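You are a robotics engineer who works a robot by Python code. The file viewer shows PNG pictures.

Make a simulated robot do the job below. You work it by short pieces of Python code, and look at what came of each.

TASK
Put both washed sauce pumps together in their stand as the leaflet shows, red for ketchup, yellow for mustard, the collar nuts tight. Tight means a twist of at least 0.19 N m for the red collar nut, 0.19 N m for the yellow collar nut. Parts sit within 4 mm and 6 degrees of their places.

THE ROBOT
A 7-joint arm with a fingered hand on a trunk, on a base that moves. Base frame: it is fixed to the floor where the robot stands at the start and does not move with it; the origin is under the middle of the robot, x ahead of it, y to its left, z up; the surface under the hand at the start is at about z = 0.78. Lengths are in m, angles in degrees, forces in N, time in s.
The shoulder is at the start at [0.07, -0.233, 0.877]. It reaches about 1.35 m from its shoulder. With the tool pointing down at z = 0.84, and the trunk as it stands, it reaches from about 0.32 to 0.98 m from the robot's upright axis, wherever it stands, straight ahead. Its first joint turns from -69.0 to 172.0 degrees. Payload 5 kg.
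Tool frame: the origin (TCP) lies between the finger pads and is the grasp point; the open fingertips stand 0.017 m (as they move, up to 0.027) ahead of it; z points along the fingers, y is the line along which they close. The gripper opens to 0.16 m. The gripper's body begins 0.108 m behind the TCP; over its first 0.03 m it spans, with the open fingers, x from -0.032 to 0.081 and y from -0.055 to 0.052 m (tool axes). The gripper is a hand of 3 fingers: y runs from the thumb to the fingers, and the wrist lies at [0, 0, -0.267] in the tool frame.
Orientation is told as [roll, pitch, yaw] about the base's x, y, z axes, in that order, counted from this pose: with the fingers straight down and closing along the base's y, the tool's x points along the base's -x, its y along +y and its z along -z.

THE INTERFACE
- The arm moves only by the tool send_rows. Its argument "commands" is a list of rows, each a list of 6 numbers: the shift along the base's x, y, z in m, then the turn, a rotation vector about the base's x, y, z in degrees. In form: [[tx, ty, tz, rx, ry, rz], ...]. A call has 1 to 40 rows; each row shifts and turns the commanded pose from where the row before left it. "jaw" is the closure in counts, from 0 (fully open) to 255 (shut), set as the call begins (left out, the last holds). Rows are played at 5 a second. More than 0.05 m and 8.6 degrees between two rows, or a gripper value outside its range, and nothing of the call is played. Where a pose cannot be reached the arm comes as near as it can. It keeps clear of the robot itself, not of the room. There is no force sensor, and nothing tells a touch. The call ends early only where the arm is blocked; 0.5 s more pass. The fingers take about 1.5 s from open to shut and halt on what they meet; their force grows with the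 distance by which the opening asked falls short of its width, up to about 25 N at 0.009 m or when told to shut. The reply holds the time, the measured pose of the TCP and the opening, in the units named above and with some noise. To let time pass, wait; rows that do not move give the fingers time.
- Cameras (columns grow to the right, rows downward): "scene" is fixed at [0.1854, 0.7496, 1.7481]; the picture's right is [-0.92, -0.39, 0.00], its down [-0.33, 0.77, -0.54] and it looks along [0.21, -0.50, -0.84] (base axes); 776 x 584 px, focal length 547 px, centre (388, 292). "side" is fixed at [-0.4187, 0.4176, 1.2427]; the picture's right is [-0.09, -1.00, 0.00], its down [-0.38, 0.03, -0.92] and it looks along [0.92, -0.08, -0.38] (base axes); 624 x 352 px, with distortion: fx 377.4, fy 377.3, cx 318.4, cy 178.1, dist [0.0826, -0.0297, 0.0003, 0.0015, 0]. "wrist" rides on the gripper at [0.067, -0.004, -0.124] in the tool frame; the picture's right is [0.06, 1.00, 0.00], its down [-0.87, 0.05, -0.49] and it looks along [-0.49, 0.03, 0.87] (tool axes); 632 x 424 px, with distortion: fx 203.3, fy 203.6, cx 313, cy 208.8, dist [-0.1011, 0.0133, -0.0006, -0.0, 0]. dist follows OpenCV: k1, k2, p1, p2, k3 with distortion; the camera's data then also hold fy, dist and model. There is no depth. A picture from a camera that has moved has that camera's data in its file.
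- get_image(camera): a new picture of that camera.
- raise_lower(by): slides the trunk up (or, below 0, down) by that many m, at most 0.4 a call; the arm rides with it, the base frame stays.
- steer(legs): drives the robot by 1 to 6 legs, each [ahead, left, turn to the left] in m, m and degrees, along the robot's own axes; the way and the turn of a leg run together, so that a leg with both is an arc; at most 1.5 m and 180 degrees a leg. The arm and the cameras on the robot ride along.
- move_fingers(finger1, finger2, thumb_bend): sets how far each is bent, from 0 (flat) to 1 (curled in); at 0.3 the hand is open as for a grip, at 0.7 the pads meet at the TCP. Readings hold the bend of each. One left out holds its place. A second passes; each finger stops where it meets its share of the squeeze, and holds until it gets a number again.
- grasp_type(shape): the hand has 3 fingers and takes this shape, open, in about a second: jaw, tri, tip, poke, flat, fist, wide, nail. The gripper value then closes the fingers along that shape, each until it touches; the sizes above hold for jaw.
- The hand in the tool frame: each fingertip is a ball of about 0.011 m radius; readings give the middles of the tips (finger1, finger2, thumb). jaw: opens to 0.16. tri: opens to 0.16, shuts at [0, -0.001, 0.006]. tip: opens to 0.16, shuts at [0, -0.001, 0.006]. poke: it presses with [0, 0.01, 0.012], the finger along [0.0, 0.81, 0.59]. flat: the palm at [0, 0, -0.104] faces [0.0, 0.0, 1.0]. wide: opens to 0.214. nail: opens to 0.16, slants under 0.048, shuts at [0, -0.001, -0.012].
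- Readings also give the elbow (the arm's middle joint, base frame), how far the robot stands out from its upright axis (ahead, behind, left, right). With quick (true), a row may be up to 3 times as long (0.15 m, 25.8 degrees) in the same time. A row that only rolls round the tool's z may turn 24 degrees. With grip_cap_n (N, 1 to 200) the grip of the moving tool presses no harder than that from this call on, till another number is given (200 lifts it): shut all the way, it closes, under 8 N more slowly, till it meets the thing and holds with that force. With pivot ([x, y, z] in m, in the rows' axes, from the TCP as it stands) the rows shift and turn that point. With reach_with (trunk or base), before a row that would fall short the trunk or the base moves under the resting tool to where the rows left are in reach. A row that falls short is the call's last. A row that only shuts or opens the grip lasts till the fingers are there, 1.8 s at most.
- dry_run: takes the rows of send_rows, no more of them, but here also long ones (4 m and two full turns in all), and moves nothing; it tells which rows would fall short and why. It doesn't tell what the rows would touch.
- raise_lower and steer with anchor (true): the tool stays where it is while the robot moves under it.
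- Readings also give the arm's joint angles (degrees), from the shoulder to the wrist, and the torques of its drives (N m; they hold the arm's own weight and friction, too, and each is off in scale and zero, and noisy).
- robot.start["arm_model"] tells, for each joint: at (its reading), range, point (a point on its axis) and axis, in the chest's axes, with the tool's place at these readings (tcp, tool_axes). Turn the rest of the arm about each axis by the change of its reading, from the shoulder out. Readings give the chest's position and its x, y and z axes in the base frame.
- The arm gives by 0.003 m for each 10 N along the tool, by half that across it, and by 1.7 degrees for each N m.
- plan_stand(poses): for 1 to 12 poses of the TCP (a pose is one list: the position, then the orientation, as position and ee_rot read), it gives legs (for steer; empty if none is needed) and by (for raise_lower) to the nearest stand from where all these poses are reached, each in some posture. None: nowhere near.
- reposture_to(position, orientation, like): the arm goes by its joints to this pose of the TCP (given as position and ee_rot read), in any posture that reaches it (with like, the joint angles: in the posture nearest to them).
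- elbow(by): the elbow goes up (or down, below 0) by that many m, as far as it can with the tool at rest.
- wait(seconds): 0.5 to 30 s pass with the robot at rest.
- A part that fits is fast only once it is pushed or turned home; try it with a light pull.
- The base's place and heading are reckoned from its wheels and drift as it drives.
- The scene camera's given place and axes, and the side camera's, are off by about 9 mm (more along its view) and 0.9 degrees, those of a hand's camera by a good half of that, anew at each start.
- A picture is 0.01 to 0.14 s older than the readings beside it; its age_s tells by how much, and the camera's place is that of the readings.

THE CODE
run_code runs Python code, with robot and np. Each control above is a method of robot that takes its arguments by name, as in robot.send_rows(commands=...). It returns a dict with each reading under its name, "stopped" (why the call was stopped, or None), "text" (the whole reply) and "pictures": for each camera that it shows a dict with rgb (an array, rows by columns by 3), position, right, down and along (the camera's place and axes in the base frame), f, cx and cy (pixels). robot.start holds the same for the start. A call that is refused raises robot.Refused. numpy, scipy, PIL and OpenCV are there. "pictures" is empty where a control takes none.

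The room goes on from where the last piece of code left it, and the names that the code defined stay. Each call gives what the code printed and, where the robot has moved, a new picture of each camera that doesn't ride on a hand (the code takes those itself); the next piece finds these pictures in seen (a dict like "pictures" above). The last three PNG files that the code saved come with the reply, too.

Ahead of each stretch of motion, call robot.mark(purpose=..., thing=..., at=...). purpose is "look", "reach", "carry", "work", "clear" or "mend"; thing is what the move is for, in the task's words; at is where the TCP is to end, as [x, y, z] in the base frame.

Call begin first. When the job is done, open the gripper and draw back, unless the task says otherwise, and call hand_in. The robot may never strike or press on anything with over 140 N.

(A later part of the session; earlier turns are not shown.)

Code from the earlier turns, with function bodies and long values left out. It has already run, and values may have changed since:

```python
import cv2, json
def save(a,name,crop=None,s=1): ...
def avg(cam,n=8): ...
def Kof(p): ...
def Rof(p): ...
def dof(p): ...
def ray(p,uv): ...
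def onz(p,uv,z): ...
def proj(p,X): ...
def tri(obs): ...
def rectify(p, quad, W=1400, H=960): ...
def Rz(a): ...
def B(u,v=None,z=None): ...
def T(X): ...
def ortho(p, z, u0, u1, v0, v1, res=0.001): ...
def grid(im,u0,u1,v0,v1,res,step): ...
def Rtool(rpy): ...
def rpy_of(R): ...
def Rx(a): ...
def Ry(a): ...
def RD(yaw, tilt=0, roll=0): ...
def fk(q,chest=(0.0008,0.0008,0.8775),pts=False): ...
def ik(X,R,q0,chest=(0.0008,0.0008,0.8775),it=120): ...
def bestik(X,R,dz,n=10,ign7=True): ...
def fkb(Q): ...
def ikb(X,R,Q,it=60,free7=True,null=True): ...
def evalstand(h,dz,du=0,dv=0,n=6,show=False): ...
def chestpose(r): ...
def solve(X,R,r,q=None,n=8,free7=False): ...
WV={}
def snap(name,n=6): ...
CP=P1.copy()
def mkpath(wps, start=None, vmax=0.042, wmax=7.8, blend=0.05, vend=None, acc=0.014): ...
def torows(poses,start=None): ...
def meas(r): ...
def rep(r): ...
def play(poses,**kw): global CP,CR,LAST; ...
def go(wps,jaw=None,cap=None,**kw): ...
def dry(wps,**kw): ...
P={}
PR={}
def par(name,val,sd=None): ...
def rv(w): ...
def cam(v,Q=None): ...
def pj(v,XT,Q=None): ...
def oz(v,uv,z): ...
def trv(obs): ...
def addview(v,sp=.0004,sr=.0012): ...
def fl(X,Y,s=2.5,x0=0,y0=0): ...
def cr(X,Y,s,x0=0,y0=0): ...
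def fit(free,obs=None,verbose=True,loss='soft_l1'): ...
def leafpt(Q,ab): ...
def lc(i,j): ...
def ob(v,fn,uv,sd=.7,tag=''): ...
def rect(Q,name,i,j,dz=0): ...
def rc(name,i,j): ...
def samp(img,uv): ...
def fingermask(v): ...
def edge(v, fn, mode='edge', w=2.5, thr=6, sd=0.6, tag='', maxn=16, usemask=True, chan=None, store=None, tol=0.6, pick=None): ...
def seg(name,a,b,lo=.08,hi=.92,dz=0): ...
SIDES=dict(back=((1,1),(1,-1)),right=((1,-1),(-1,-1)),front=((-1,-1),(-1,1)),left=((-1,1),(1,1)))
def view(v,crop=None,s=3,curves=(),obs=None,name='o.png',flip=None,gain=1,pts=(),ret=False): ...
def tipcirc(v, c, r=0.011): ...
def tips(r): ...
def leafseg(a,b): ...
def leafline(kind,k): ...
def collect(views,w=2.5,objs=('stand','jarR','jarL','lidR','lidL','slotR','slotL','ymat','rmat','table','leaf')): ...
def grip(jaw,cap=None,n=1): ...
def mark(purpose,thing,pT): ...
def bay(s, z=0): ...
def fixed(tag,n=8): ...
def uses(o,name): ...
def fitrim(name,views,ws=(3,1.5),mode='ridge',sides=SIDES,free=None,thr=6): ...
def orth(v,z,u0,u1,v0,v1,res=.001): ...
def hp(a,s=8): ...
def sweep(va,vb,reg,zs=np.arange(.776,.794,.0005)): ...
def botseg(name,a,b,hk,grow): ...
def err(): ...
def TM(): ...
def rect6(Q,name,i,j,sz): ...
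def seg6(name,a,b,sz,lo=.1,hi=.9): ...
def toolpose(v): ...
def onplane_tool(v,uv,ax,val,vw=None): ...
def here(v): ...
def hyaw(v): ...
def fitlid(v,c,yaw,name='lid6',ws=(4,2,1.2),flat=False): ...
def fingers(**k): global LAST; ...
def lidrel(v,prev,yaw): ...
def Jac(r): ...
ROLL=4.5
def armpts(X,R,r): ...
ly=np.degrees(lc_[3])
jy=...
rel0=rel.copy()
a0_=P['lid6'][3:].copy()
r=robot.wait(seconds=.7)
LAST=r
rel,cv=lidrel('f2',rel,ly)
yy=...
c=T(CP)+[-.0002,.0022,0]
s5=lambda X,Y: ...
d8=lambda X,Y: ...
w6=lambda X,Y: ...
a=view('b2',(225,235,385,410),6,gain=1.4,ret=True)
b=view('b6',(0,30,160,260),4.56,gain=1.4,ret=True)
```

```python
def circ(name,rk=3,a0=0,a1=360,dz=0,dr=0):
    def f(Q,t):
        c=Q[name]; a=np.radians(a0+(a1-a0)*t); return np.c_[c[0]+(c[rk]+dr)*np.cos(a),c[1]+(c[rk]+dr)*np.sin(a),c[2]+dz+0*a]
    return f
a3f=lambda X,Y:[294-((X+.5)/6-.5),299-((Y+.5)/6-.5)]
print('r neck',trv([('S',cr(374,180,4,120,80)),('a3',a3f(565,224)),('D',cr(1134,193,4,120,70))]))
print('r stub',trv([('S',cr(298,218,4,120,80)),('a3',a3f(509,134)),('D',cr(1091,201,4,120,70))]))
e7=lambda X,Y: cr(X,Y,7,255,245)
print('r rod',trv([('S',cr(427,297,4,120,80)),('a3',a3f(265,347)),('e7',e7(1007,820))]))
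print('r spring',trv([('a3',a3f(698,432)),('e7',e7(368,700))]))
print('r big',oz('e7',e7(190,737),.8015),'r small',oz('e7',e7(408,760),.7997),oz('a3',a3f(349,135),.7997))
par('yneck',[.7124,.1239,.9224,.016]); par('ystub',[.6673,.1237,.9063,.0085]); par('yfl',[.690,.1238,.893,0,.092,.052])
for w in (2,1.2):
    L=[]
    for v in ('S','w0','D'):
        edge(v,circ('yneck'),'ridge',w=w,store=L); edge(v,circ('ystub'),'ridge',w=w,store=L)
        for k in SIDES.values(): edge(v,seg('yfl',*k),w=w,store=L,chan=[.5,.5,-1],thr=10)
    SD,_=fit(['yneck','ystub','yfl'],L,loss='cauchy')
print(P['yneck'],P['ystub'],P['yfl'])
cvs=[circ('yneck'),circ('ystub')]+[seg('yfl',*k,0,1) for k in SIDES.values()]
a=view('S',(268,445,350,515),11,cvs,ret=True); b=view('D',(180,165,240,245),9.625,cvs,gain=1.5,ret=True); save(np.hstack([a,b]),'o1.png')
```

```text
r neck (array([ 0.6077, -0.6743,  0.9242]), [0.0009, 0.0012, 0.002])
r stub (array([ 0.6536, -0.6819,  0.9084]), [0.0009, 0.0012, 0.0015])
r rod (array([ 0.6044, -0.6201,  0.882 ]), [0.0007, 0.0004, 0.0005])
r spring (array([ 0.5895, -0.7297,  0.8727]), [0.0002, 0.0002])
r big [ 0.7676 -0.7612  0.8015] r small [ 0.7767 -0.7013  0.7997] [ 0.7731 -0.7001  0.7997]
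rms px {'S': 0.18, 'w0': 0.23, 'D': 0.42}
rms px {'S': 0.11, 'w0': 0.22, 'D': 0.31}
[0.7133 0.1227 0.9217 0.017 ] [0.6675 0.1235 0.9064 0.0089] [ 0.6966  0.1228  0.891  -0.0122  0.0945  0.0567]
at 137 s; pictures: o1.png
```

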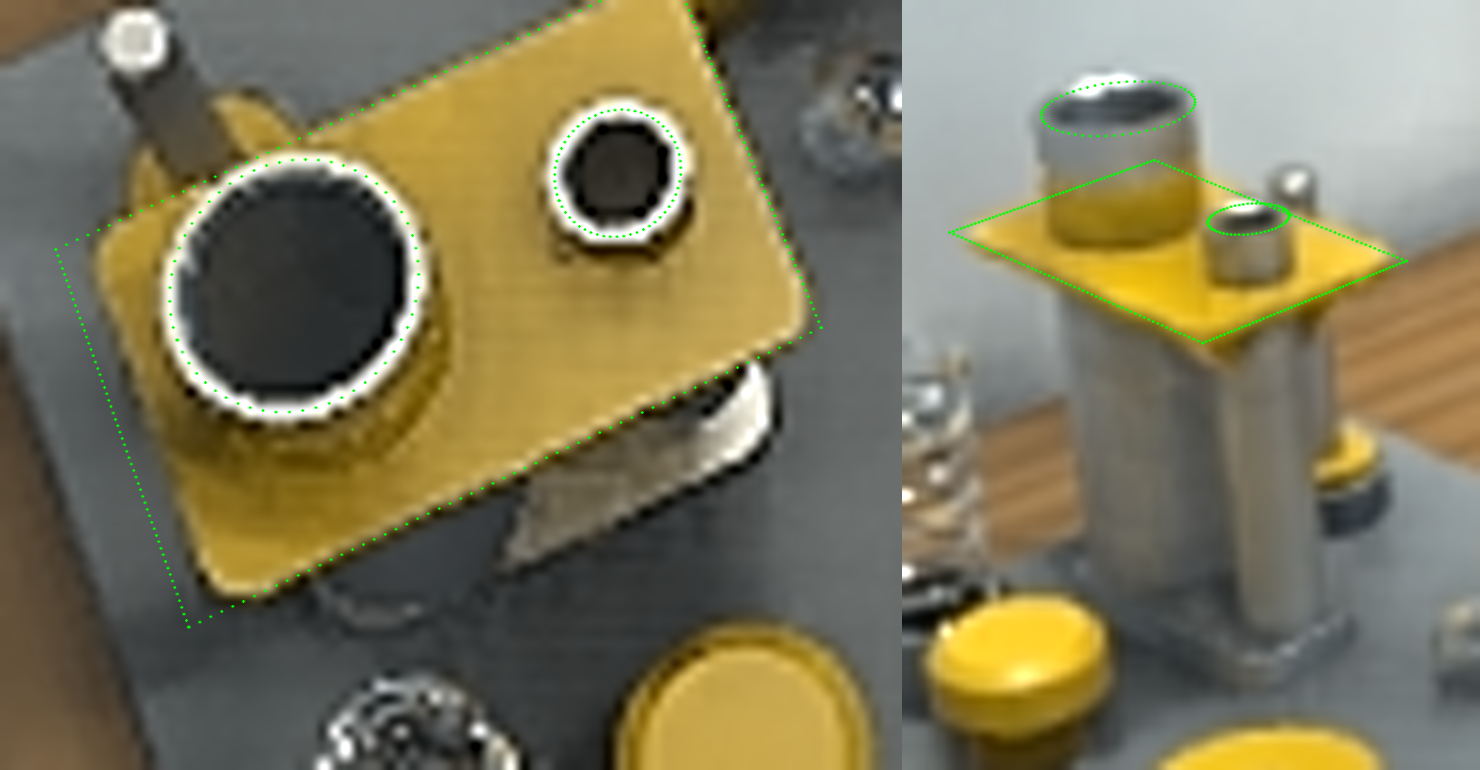

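```python
def JW(w): return int(round(255*(1-w/.214)))
c=T(CP); mark('clear','right lid',c+[0,0,.05])
grip(40)
p=snap('f5',4)
g=np.array([.6077,-.6743,.912]); yw=-9.0
mark('reach','red pump body',g)
ps=mkpath([(B(c+[0,-.004,.065]),RD(87,0,2)),(B([g[0]-.01,g[1]+.02,.985]),RD(yw+4)),(B([g[0],g[1],.955]),RD(yw))],blend=[.03,.04])
play(ps[:4]); play(ps[4:],jaw=JW(.075))
p=snap('f6',8); fixed('f6'); print(here('f6'))
cv=fitlid('f5',[.415,-.3478,.902],88.9,name='lidY',flat=True)
view('f6',s=2.4,name='o1.png',gain=1.2)
```

```text
t 138.7 T [ 0.4133 -0.3489  0.8979] err mm [ 0.7 -0.5  1.1] rot err [ 0.1 -0.1 -0.2] w 0.1812 bend [0.23, 0.23, 0.17] stop None
   q [116.6, 49.3, -128.2, 130.6, -67.9, 6.2, -24.2] tq [26.37, -13.78, 21.46, -1.03, -0.14, 0.37, 0.21]
   tips [[0.0154, 0.0995, 0.0001], [-0.0143, 0.1001, 0.0006], [0.0, -0.102, -0.0011]]
t 140.1 T [ 0.4358 -0.3864  0.9654] err mm [ 2.3 -0.1  1. ] rot err [-0.1  0.2 -0.1] w 0.1812 bend [0.23, 0.23, 0.17] stop None
   q [123.2, 53.3, -126.3, 129.0, -72.3, 11.0, -16.6] tq [25.2, -18.37, 21.83, -3.79, -0.18, 0.34, 0.21]
t 143.3 T [ 0.6064 -0.6773  0.9574] err mm [-1.3 -3.   2.4] rot err [-0.  -0.1  0.1] w 0.0738 bend [0.51, 0.52, 0.52] stop None
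   q [117.2, 54.4, -129.0, 85.6, -74.8, 16.2, 26.1] tq [30.6, -22.53, 25.33, -6.77, 0.08, 0.27, 0.23]
[ 0.6087 -0.677   0.9569]
rms px {'f5': 0.16}
lidY [ 0.4143 -0.3478  0.9021] [88.9989 -0.0002 -0.    ] [0.0001 0.0001 0.0001] 8
at 143 s; pictures: scene, side, o1.png
```

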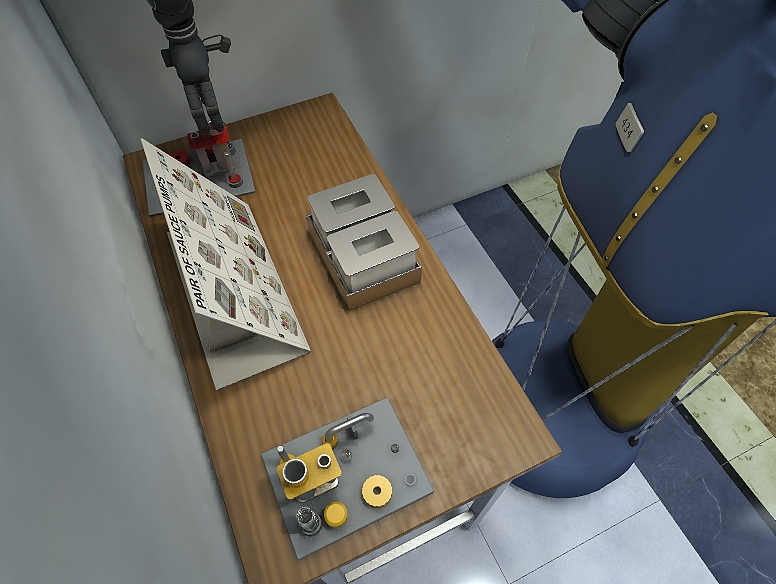

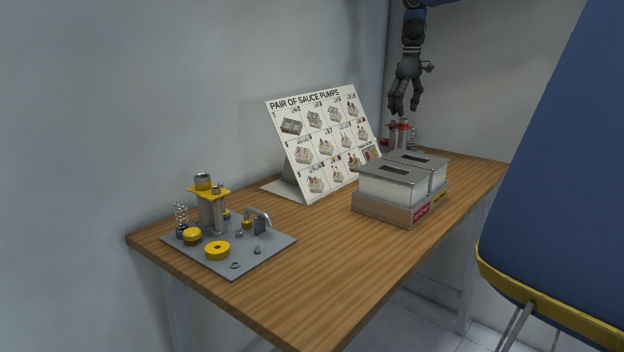

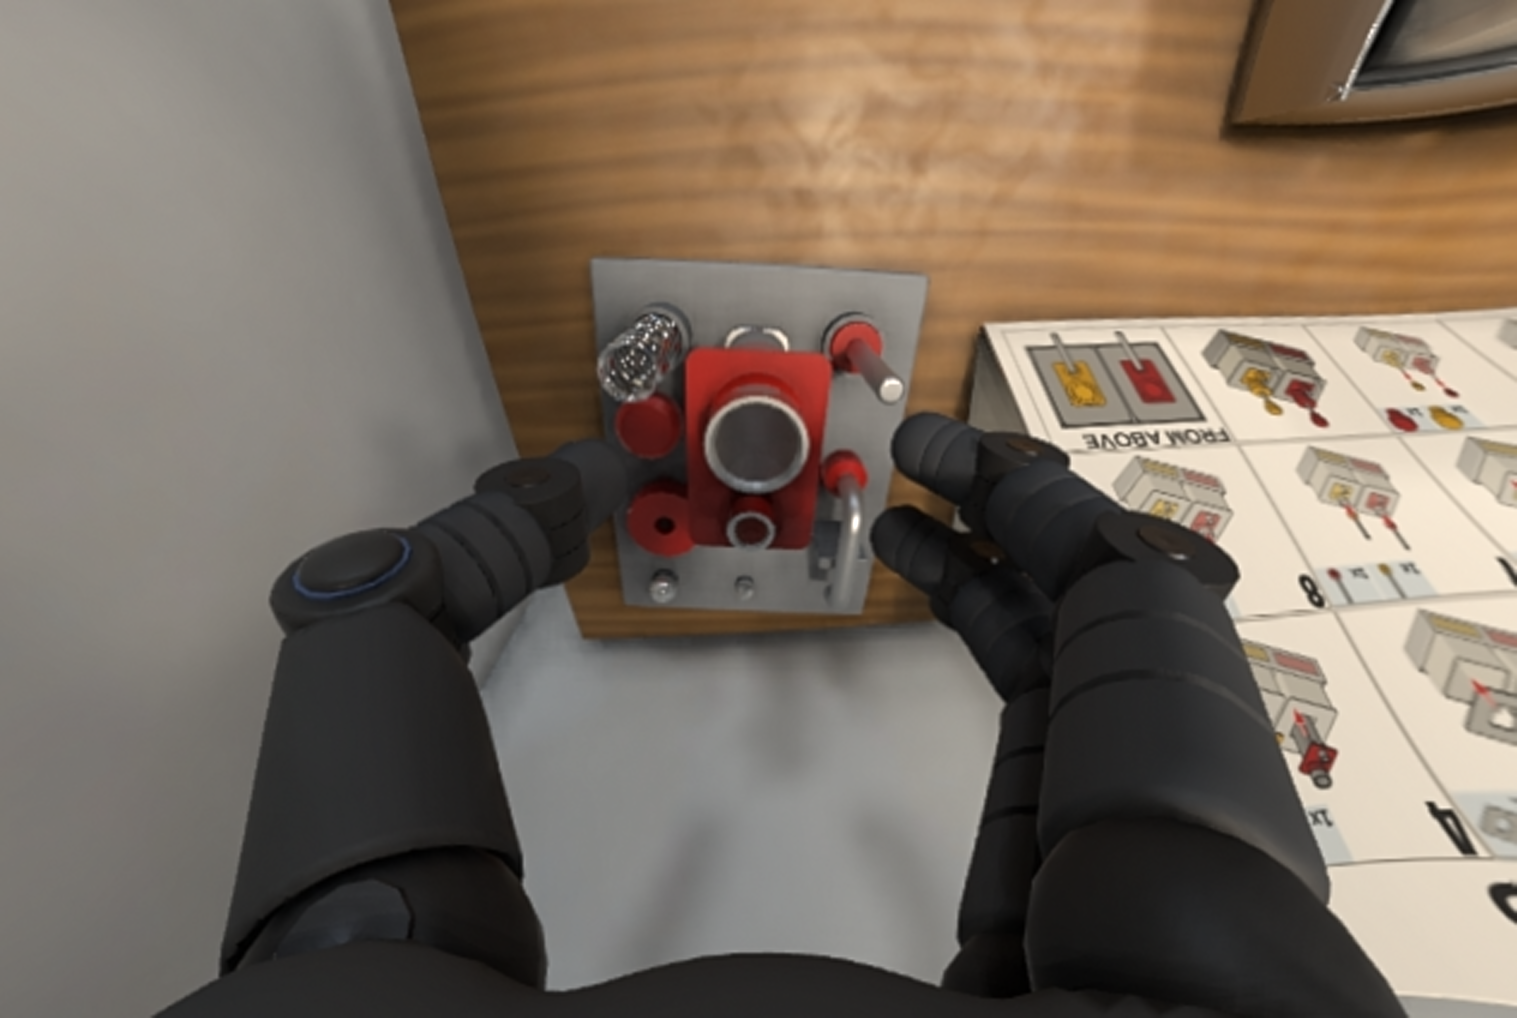

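```python
def Rb(c): return Rz(np.degrees(c[3]))@Ry(np.degrees(c[4]))@Rx(np.degrees(c[5]))
# bdim: ro, ri, stub x, stub z, stub ro, stub ri, flange z, flange back, flange front, flange half width
par('bdim',[.0183,.0155,.046,-.0155,.0103,.0075,-.030,-.026,.064,.028],.002)
def bcirc(name,which,a0=0,a1=360):
    def f(Q,t):
        c=Q[name]; d=Q['bdim']; a=np.radians(a0+(a1-a0)*t)
        x,z,r={'no':(0,0,d[0]),'ni':(0,0,d[1]),'so':(d[2],d[3],d[4]),'si':(d[2],d[3],d[5]),'nm':(0,0,(d[0]+d[1])/2),'sm':(d[2],d[3],(d[4]+d[5])/2)}[which]
        return c[:3]+np.c_[x+r*np.cos(a),r*np.sin(a),z+0*a]@Rb(c).T
    return f
def bseg(name,which,lo=.1,hi=.9):
    def f(Q,t):
        c=Q[name]; d=Q['bdim']; t=lo+(hi-lo)*t
        if which in('L','R'): q=np.c_[d[7]+(d[8]-d[7])*t,(d[9] if which=='L' else -d[9])+0*t,d[6]+0*t]
        else: q=np.c_[(d[7] if which=='B' else d[8])+0*t,d[9]*(2*t-1),d[6]+0*t]
        return c[:3]+q@Rb(c).T
    return f
def bcurves(name): return [bcirc(name,k) for k in ('no','ni','so','si')]+[bseg(name,k) for k in 'LRBF']
RED=[1,-.5,-.5]; YEL=[.5,.5,-1]
def bodyobs(v,name,w,chan,L,flange=True,mask=False):
    o=T(cam(v)['position'])-P[name][:3]; az=np.degrees(np.arctan2(o[1],o[0])-P[name][3])
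    near=np.linalg.norm(o)<.26
    if near:
        edge(v,bcirc(name,'ni'),'edge',w=min(w,1.5),store=L,usemask=mask,sd=.4,thr=8); edge(v,bcirc(name,'no',az+70,az+290),'edge',w=min(w,1.5),store=L,usemask=mask,sd=.4,thr=8)
    else: edge(v,bcirc(name,'nm'),'ridge',w=w,store=L,usemask=mask)
    edge(v,bcirc(name,'sm'),'ridge',w=w,store=L,usemask=mask,thr=4,maxn=8)
    if flange:
        for k in 'LRBF': edge(v,bseg(name,k),w=w,store=L,chan=chan,thr=10,usemask=mask,maxn=6,sd=.5)
c0=oz('f6',cr(756,444,2.4),.923); s0=oz('f6',cr(751,528,2.4),.9075); print(c0,s0)
par('bR',list(c0)+[np.arctan2(*(s0-c0)[[1,0]]),0,0],[1,1,1,1,1e-4,1e-4])
addview('f6',.001,.002)
for w in (2.5,1.5,1):
    L=[]
    for v in ('f6','a3','S','e7','a1'): bodyobs(v,'bR',w,RED,L)
    collectL=len(L)
    SD,_=fit(['bR','bdim','n_f6'],L,loss='cauchy')
print(P['bR'],np.degrees(P['bR'][3]),P['bdim'],SD['bdim'],T(P['n_f6'][:3]))
view('f6',(240,100,400,265),8,bcurves('bR'),obs=L,name='o1.png',gain=1.3)
```

```text
[ 0.6082 -0.6759  0.923 ] [ 0.6521 -0.682   0.9075]
rms px {'f6': 0.33, 'a3': 0.41, 'S': 0.31, 'e7': 1.75, 'a1': 0.32}
rms px {'f6': 0.34, 'a3': 0.4, 'S': 0.28, 'e7': 0.15, 'a1': 0.29}
rms px {'f6': 0.3, 'a3': 0.37, 'S': 0.24, 'e7': 0.14, 'a1': 0.27}
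[ 0.6081 -0.6773  0.9211 -0.142  -0.     -0.    ] -8.135631073246461 [ 0.0186  0.0149  0.0466 -0.0157  0.0099  0.0071 -0.0298 -0.0259  0.0647  0.0283] [0.0002 0.0001 0.0004 0.0004 0.0014 0.0014 0.0003 0.0003 0.0003 0.0001] [-0.0006 -0.0011  0.    ]
at 143 s; pictures: o1.png
```

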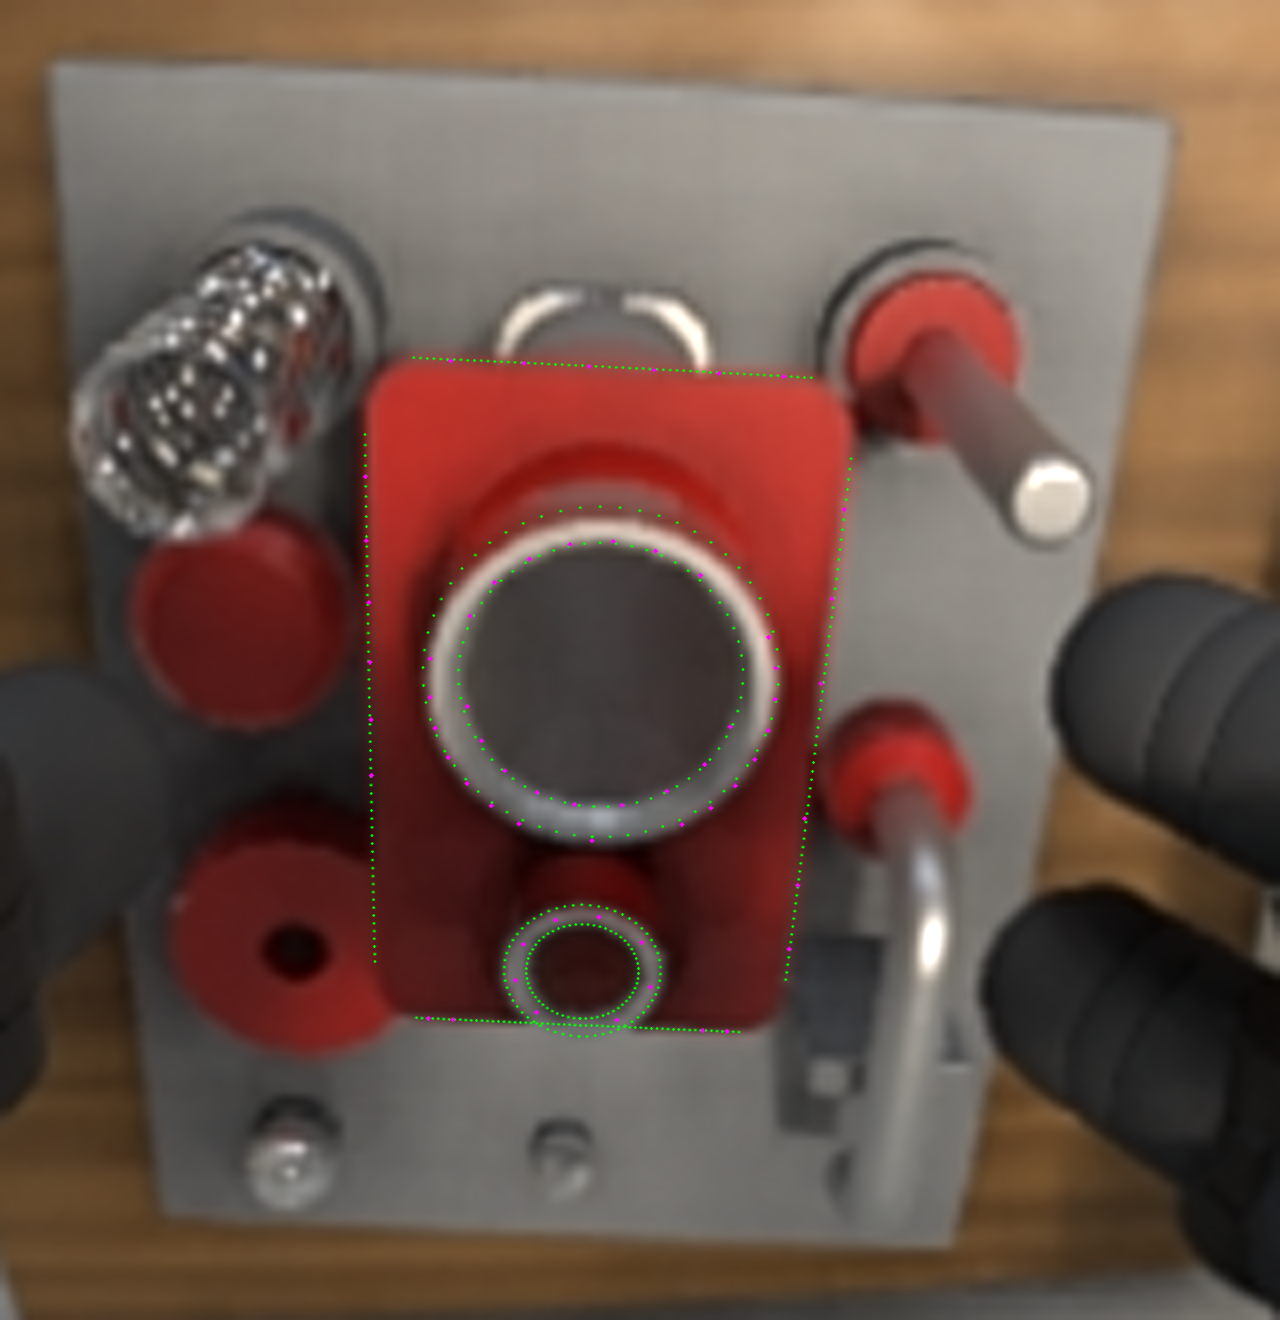

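```python
print(T(CP), P['bR'], P['bdim'])
```

```text
[ 0.6077 -0.6743  0.955 ] [ 0.6081 -0.6773  0.9211 -0.142  -0.     -0.    ] [ 0.0186  0.0149  0.0466 -0.0157  0.0099  0.0071 -0.0298 -0.0259  0.0647  0.0283]
at 143 s; pictures: none, as the robot has not moved
```

```python
view('f6',None,2.4,bcurves('bR'),name='a.png')
fixed('x0'); view('Sx0',None,1.8,name='b.png'); view('Dx0',None,2,name='c.png')
```

```text
(v, crop=None, s=3, curves=(), obs=None, name='o.png', flip=None, gain=1, pts=(), ret=False)
at 143 s; pictures: a.png, b.png, c.png
```

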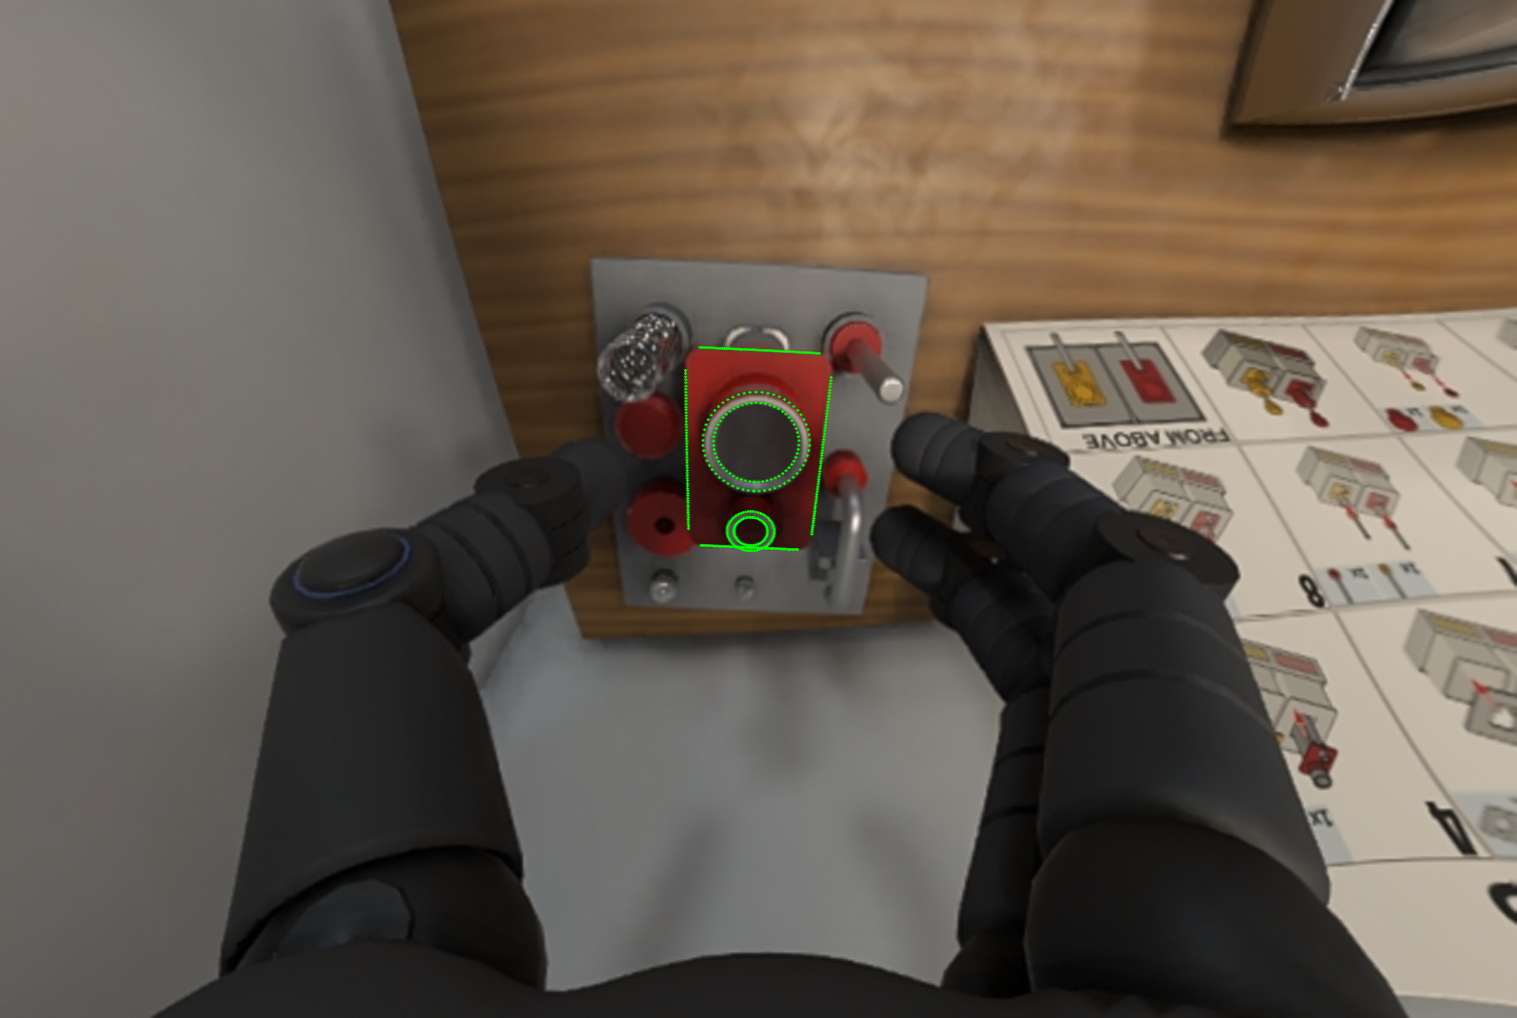

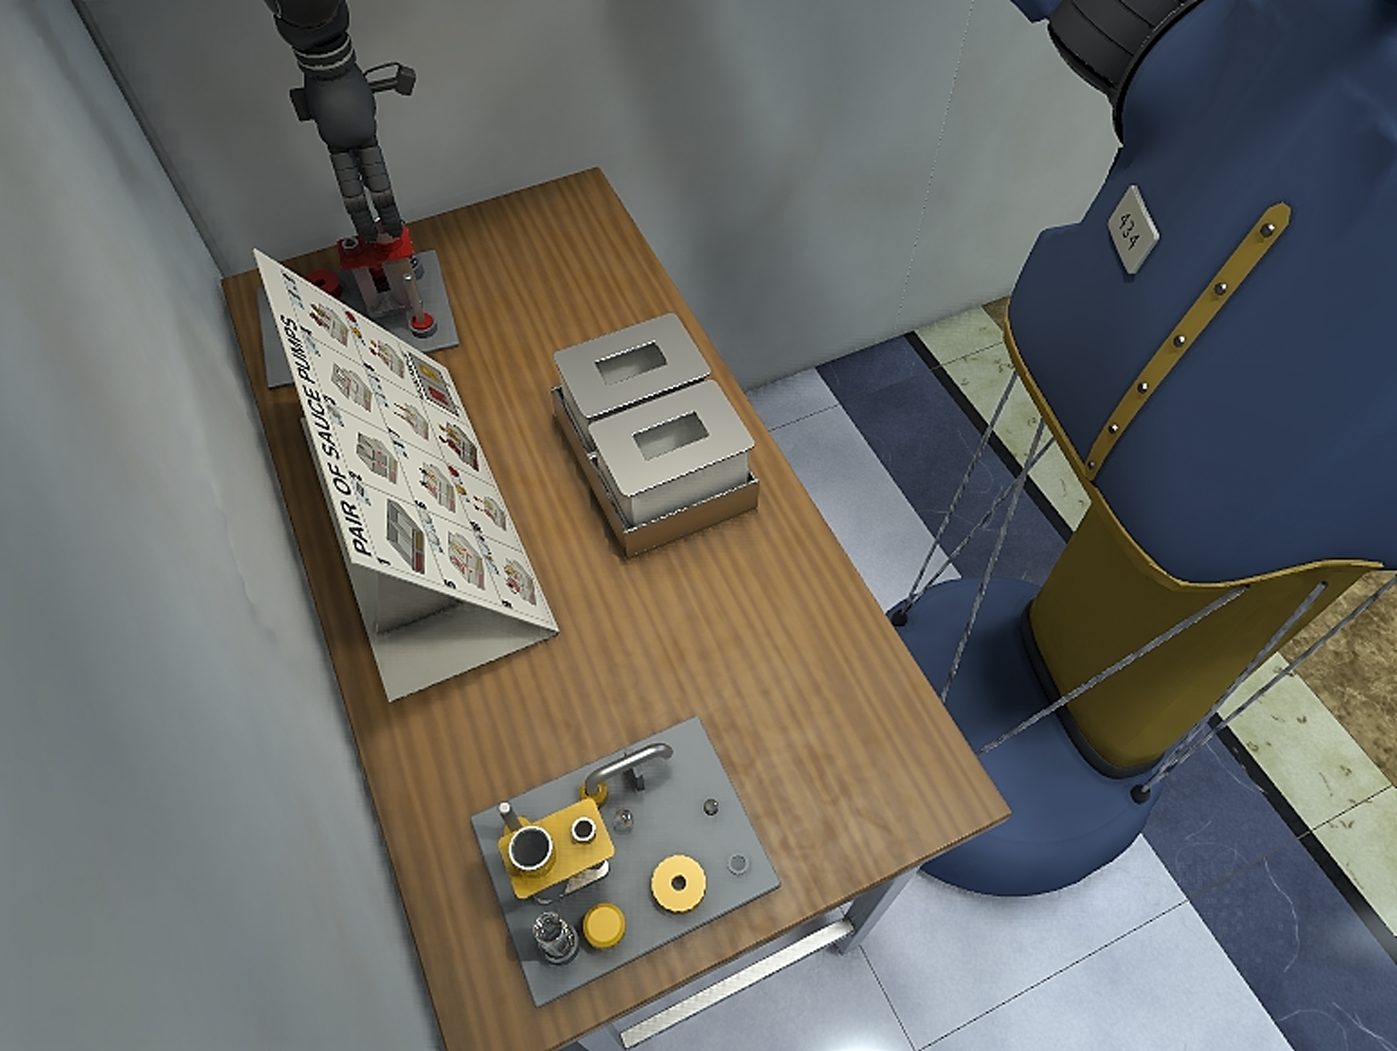

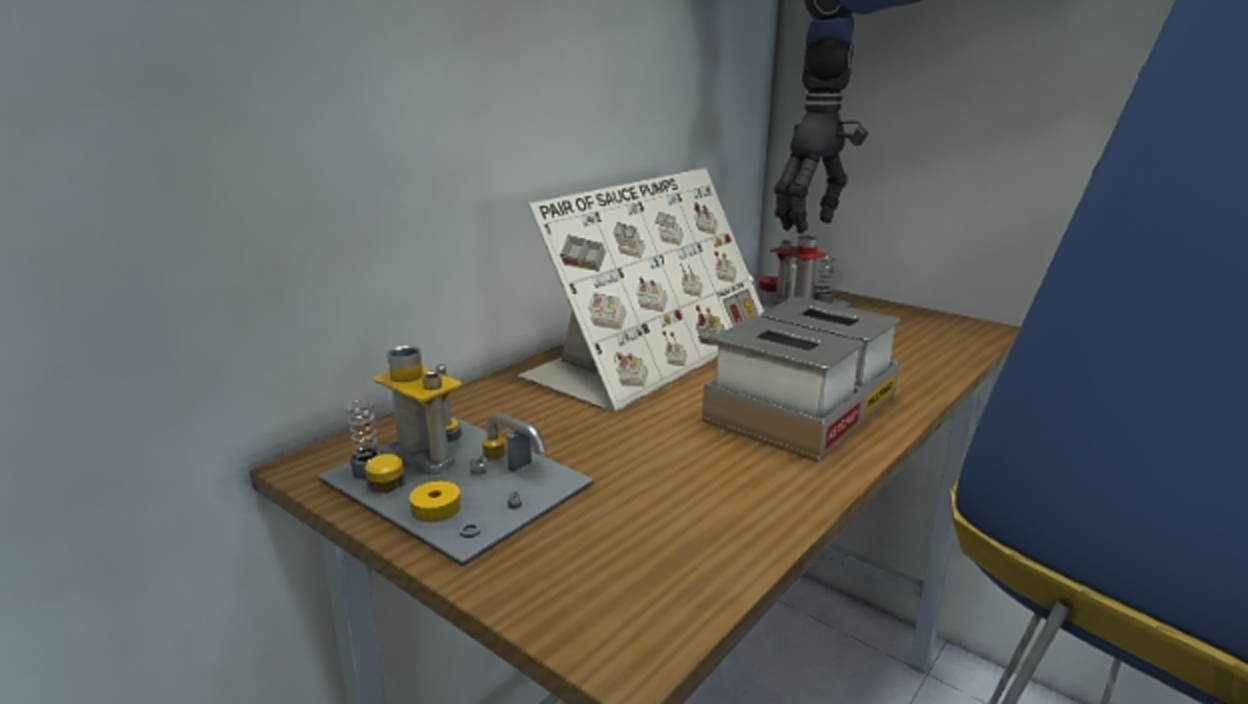

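```python
print(here('f6'),hyaw('f6'),LAST['fingertips'])
yaw=-8.2
tgt=P['bR'][:3]+Rz(yaw)@np.array([0,-0.001,0]); tgt[2]=0.9115
c=T(CP)+tgt-here('f6'); print(c)
mark('reach','red pump body',c)
r=go([(B(c),RD(yaw),0.02)])
snap('g0'); print(here('g0'),hyaw('g0'))
view('g0',(200,100,440,300),5,bcurves('bR'),name='a.png')
```

```text
[ 0.6081 -0.6781  0.9569] -9.025141723190018 [[0.0148, 0.048, 0.0069], [-0.015, 0.0467, 0.0059], [-0.0002, -0.049, 0.0053]]
[ 0.6075 -0.6745  0.9096]
t 144.5 T [ 0.609  -0.6741  0.9111] err mm [1.5 0.4 1.5] rot err [-0.1  0.1 -0.4] w 0.0738 bend [0.51, 0.52, 0.52] stop None
   q [113.3, 54.6, -128.5, 85.6, -71.9, 14.2, 26.4] tq [31.36, -18.96, 25.47, -5.37, 0.03, 0.33, 0.23]
[ 0.6085 -0.6752  0.9116] -8.485126353476346
at 144 s; pictures: scene, side, a.png
```

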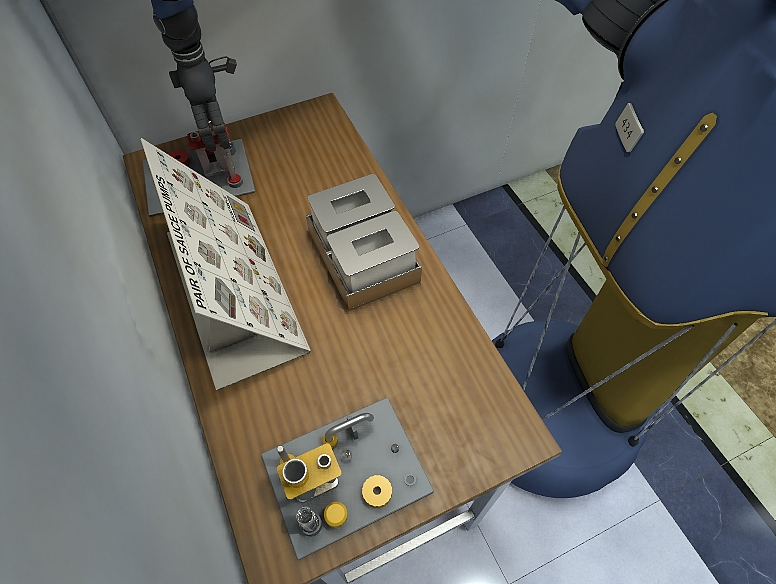

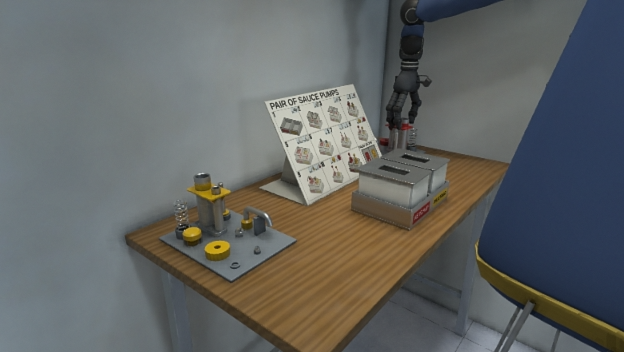

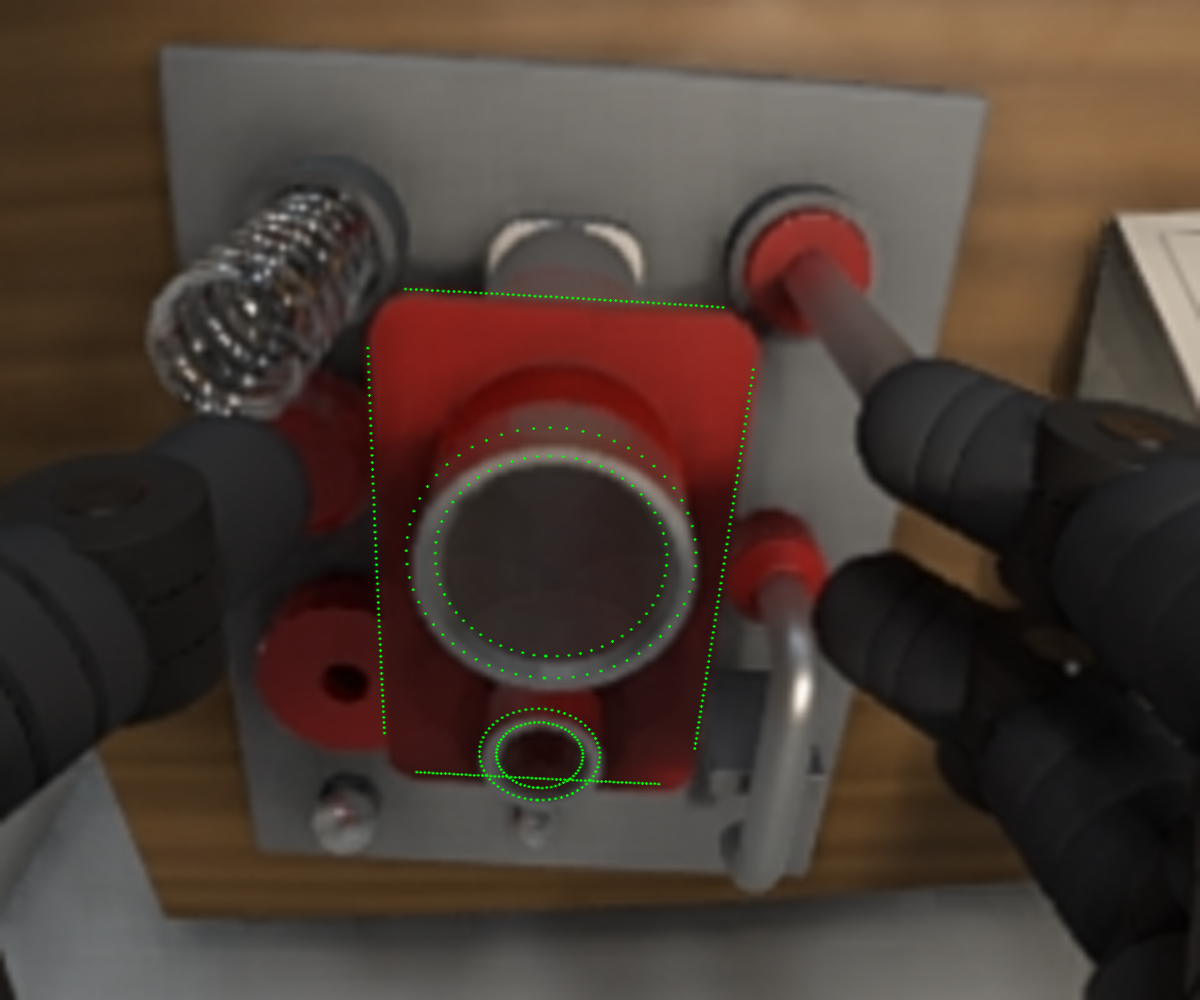

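```python
print(PR['bdim'],PR['bR'])
addview('g0',.0008,.002)
par('tmp',P['bR'].copy(),[.01,.01,.01,.1,1e-4,1e-4])
def obs_near(v,name,w,L,chan):
    o=T(cam(v)['position'])-P[name][:3]; az=np.degrees(np.arctan2(o[1],o[0])-P[name][3])
    edge(v,bcirc(name,'ni'),'edge',w=w,store=L,usemask=False,sd=.4,thr=8); edge(v,bcirc(name,'no'),'edge',w=w,store=L,usemask=False,sd=.4,thr=8)
    edge(v,bcirc(name,'sm'),'ridge',w=w,store=L,usemask=False,thr=3,maxn=8)
    for k in 'LRBF': edge(v,bseg(name,k),w=w,store=L,chan=chan,thr=8,usemask=False,maxn=6,sd=.5)
for w in (4,2):
    L=[]
    edge('g0',bcirc('tmp','nm'),'ridge',w=w+1,store=L,usemask=False)
    edge('g0',bcirc('tmp','sm'),'ridge',w=w,store=L,usemask=False,thr=3)
    for k in 'LRBF': edge('g0',bseg('tmp',k),w=w,store=L,chan=RED,thr=8,usemask=False,maxn=6,sd=.5)
    SD,pr=fit(['tmp'],L,loss='cauchy'); print(P['tmp'],SD['tmp'],[np.round(np.mean(np.abs(p)),2) for p in pr])
view('g0',(250,130,380,280),7,bcurves('tmp'),obs=L,name='a.png')
view('f6',(250,120,380,270),7,bcurves('bR'),name='b.png')
```

```text
(array([ 0.0183,  0.0155,  0.046 , -0.0155,  0.0103,  0.0075, -0.03  , -0.026 ,  0.064 ,  0.028 ]), array([0.002, 0.002, 0.002, 0.002, 0.002, 0.002, 0.002, 0.002, 0.002, 0.002])) (array([ 0.6082, -0.6759,  0.923 , -0.138 ,  0.    ,  0.    ]), array([1.    , 1.    , 1.    , 1.    , 0.0001, 0.0001]))
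rms px {'g0': 0.58}
[ 0.6086 -0.6769  0.9228 -0.1423  0.     -0.    ] [0.0002 0.0001 0.0003 0.0041 0.0001 0.0001] [np.float64(0.88), np.float64(0.23), np.float64(0.32), np.float64(0.25), np.float64(0.31), np.float64(0.09)]
rms px {'g0': 0.61}
[ 0.6085 -0.6768  0.9229 -0.1443  0.     -0.    ] [0.0002 0.0001 0.0003 0.0042 0.0001 0.0001] [np.float64(0.95), np.float64(0.28), np.float64(0.3), np.float64(0.28), np.float64(0.27), np.float64(0.11)]
at 144 s; pictures: a.png, b.png
```

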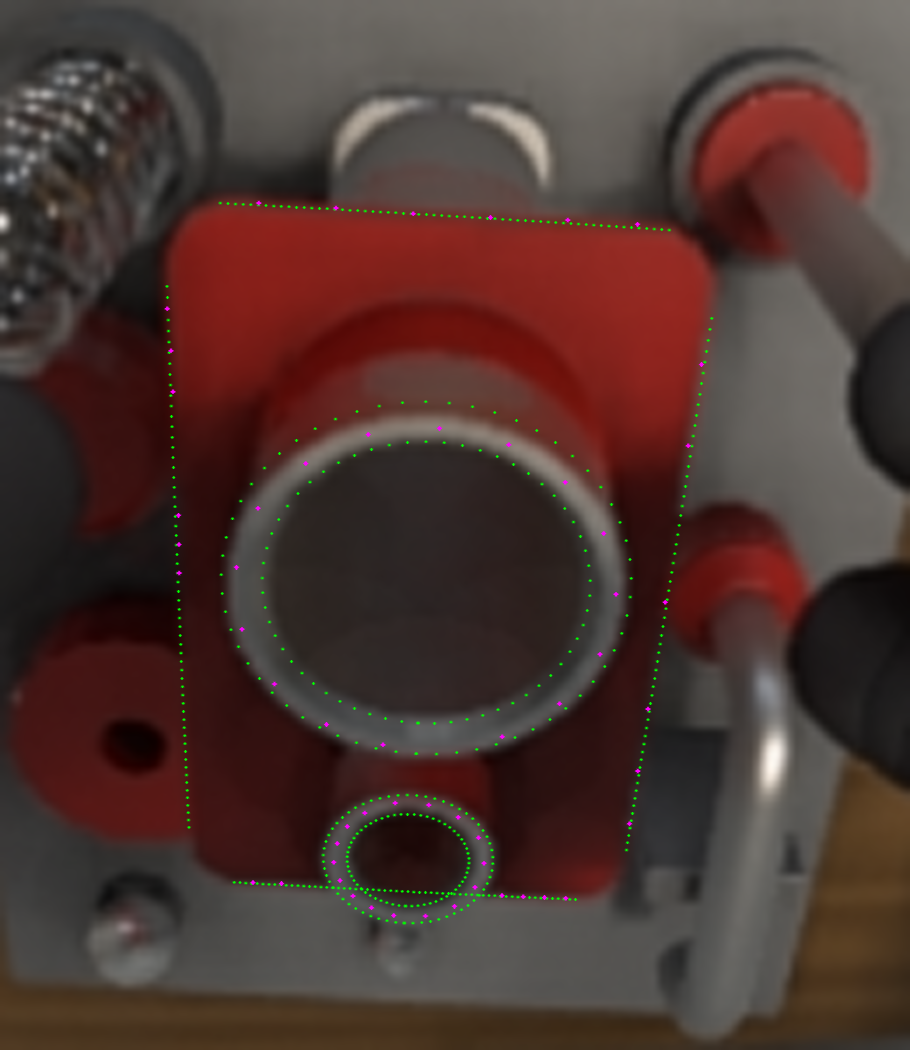

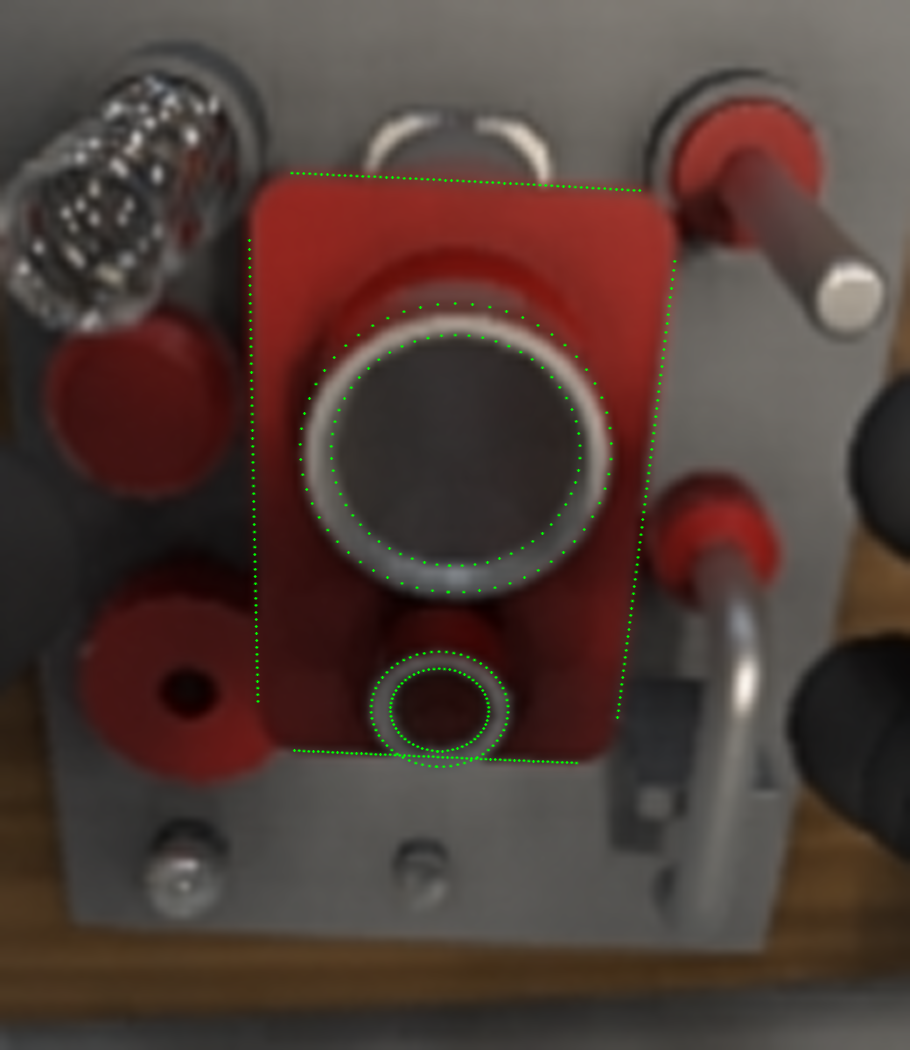

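```python
c=T(CP)+Rz(-8.2)@np.array([0,-0.0033,0.0008])
r=play([(B(c),RD(-8.0)),(B(c),RD(-8.0))]+[(B(c),RD(-8.0))]*3,jaw=255,grip_cap_n=200); print(r['fingertips'])
snap('g1'); print(here('g1'),hyaw('g1'))
def fitbody(v,name,init,chan,free_tilt=True,ws=(4,2),extra=None,verbose=True):
    par(name,np.array(init).copy(),[.01,.01,.01,.1]+[.05 if free_tilt else 1e-4]*2)
    for w in ws:
        L=[]
        edge(v,bcirc(name,'nm'),'ridge',w=w+1,store=L,usemask=False,sd=.8)
        edge(v,bcirc(name,'sm'),'ridge',w=w,store=L,usemask=False,thr=3,maxn=8)
        for k in 'LRBF': edge(v,bseg(name,k),w=w,store=L,chan=chan,thr=8,usemask=False,maxn=6,sd=.5)
        if extra: extra(v,name,w,L)
        SD,pr=fit([name],L,loss='cauchy',verbose=False)
    if verbose: print(name,P[name][:3].round(4),np.degrees(P[name][3:]).round(2),'sd',(SD[name][:3]*1e3).round(2),np.degrees(SD[name][3:]).round(2),[round(float(np.mean(np.abs(p))),2) for p in pr])
    return L
L=fitbody('g1','tmp2',P['tmp'],RED)
view('g1',(240,130,390,280),7,bcurves('tmp2'),obs=L,name='a.png')
```

```text
t 145.9 T [ 0.6076 -0.6772  0.9125] err mm [0.6 0.6 2.1] rot err [0.  0.1 0. ] w 0.037 bend [0.61, 0.6, 0.61] stop None
   q [113.4, 54.6, -128.6, 85.2, -72.0, 14.5, 25.3] tq [31.58, -19.65, 25.14, -5.7, -0.02, 0.39, 0.26]
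[[0.0144, 0.0292, 0.0063], [-0.015, 0.0303, 0.006], [0.0003, -0.0294, 0.0044]]
[ 0.6075 -0.6801  0.9126] -8.029180710926155
tmp2 [ 0.6076 -0.6773  0.9245] [-8.64  1.01  0.18] sd [0.23 0.2  0.53] [0.25 0.29 0.41] [0.37, 0.28, 0.46, 0.36, 0.23, 0.16]
at 146 s; pictures: scene, side, a.png
```

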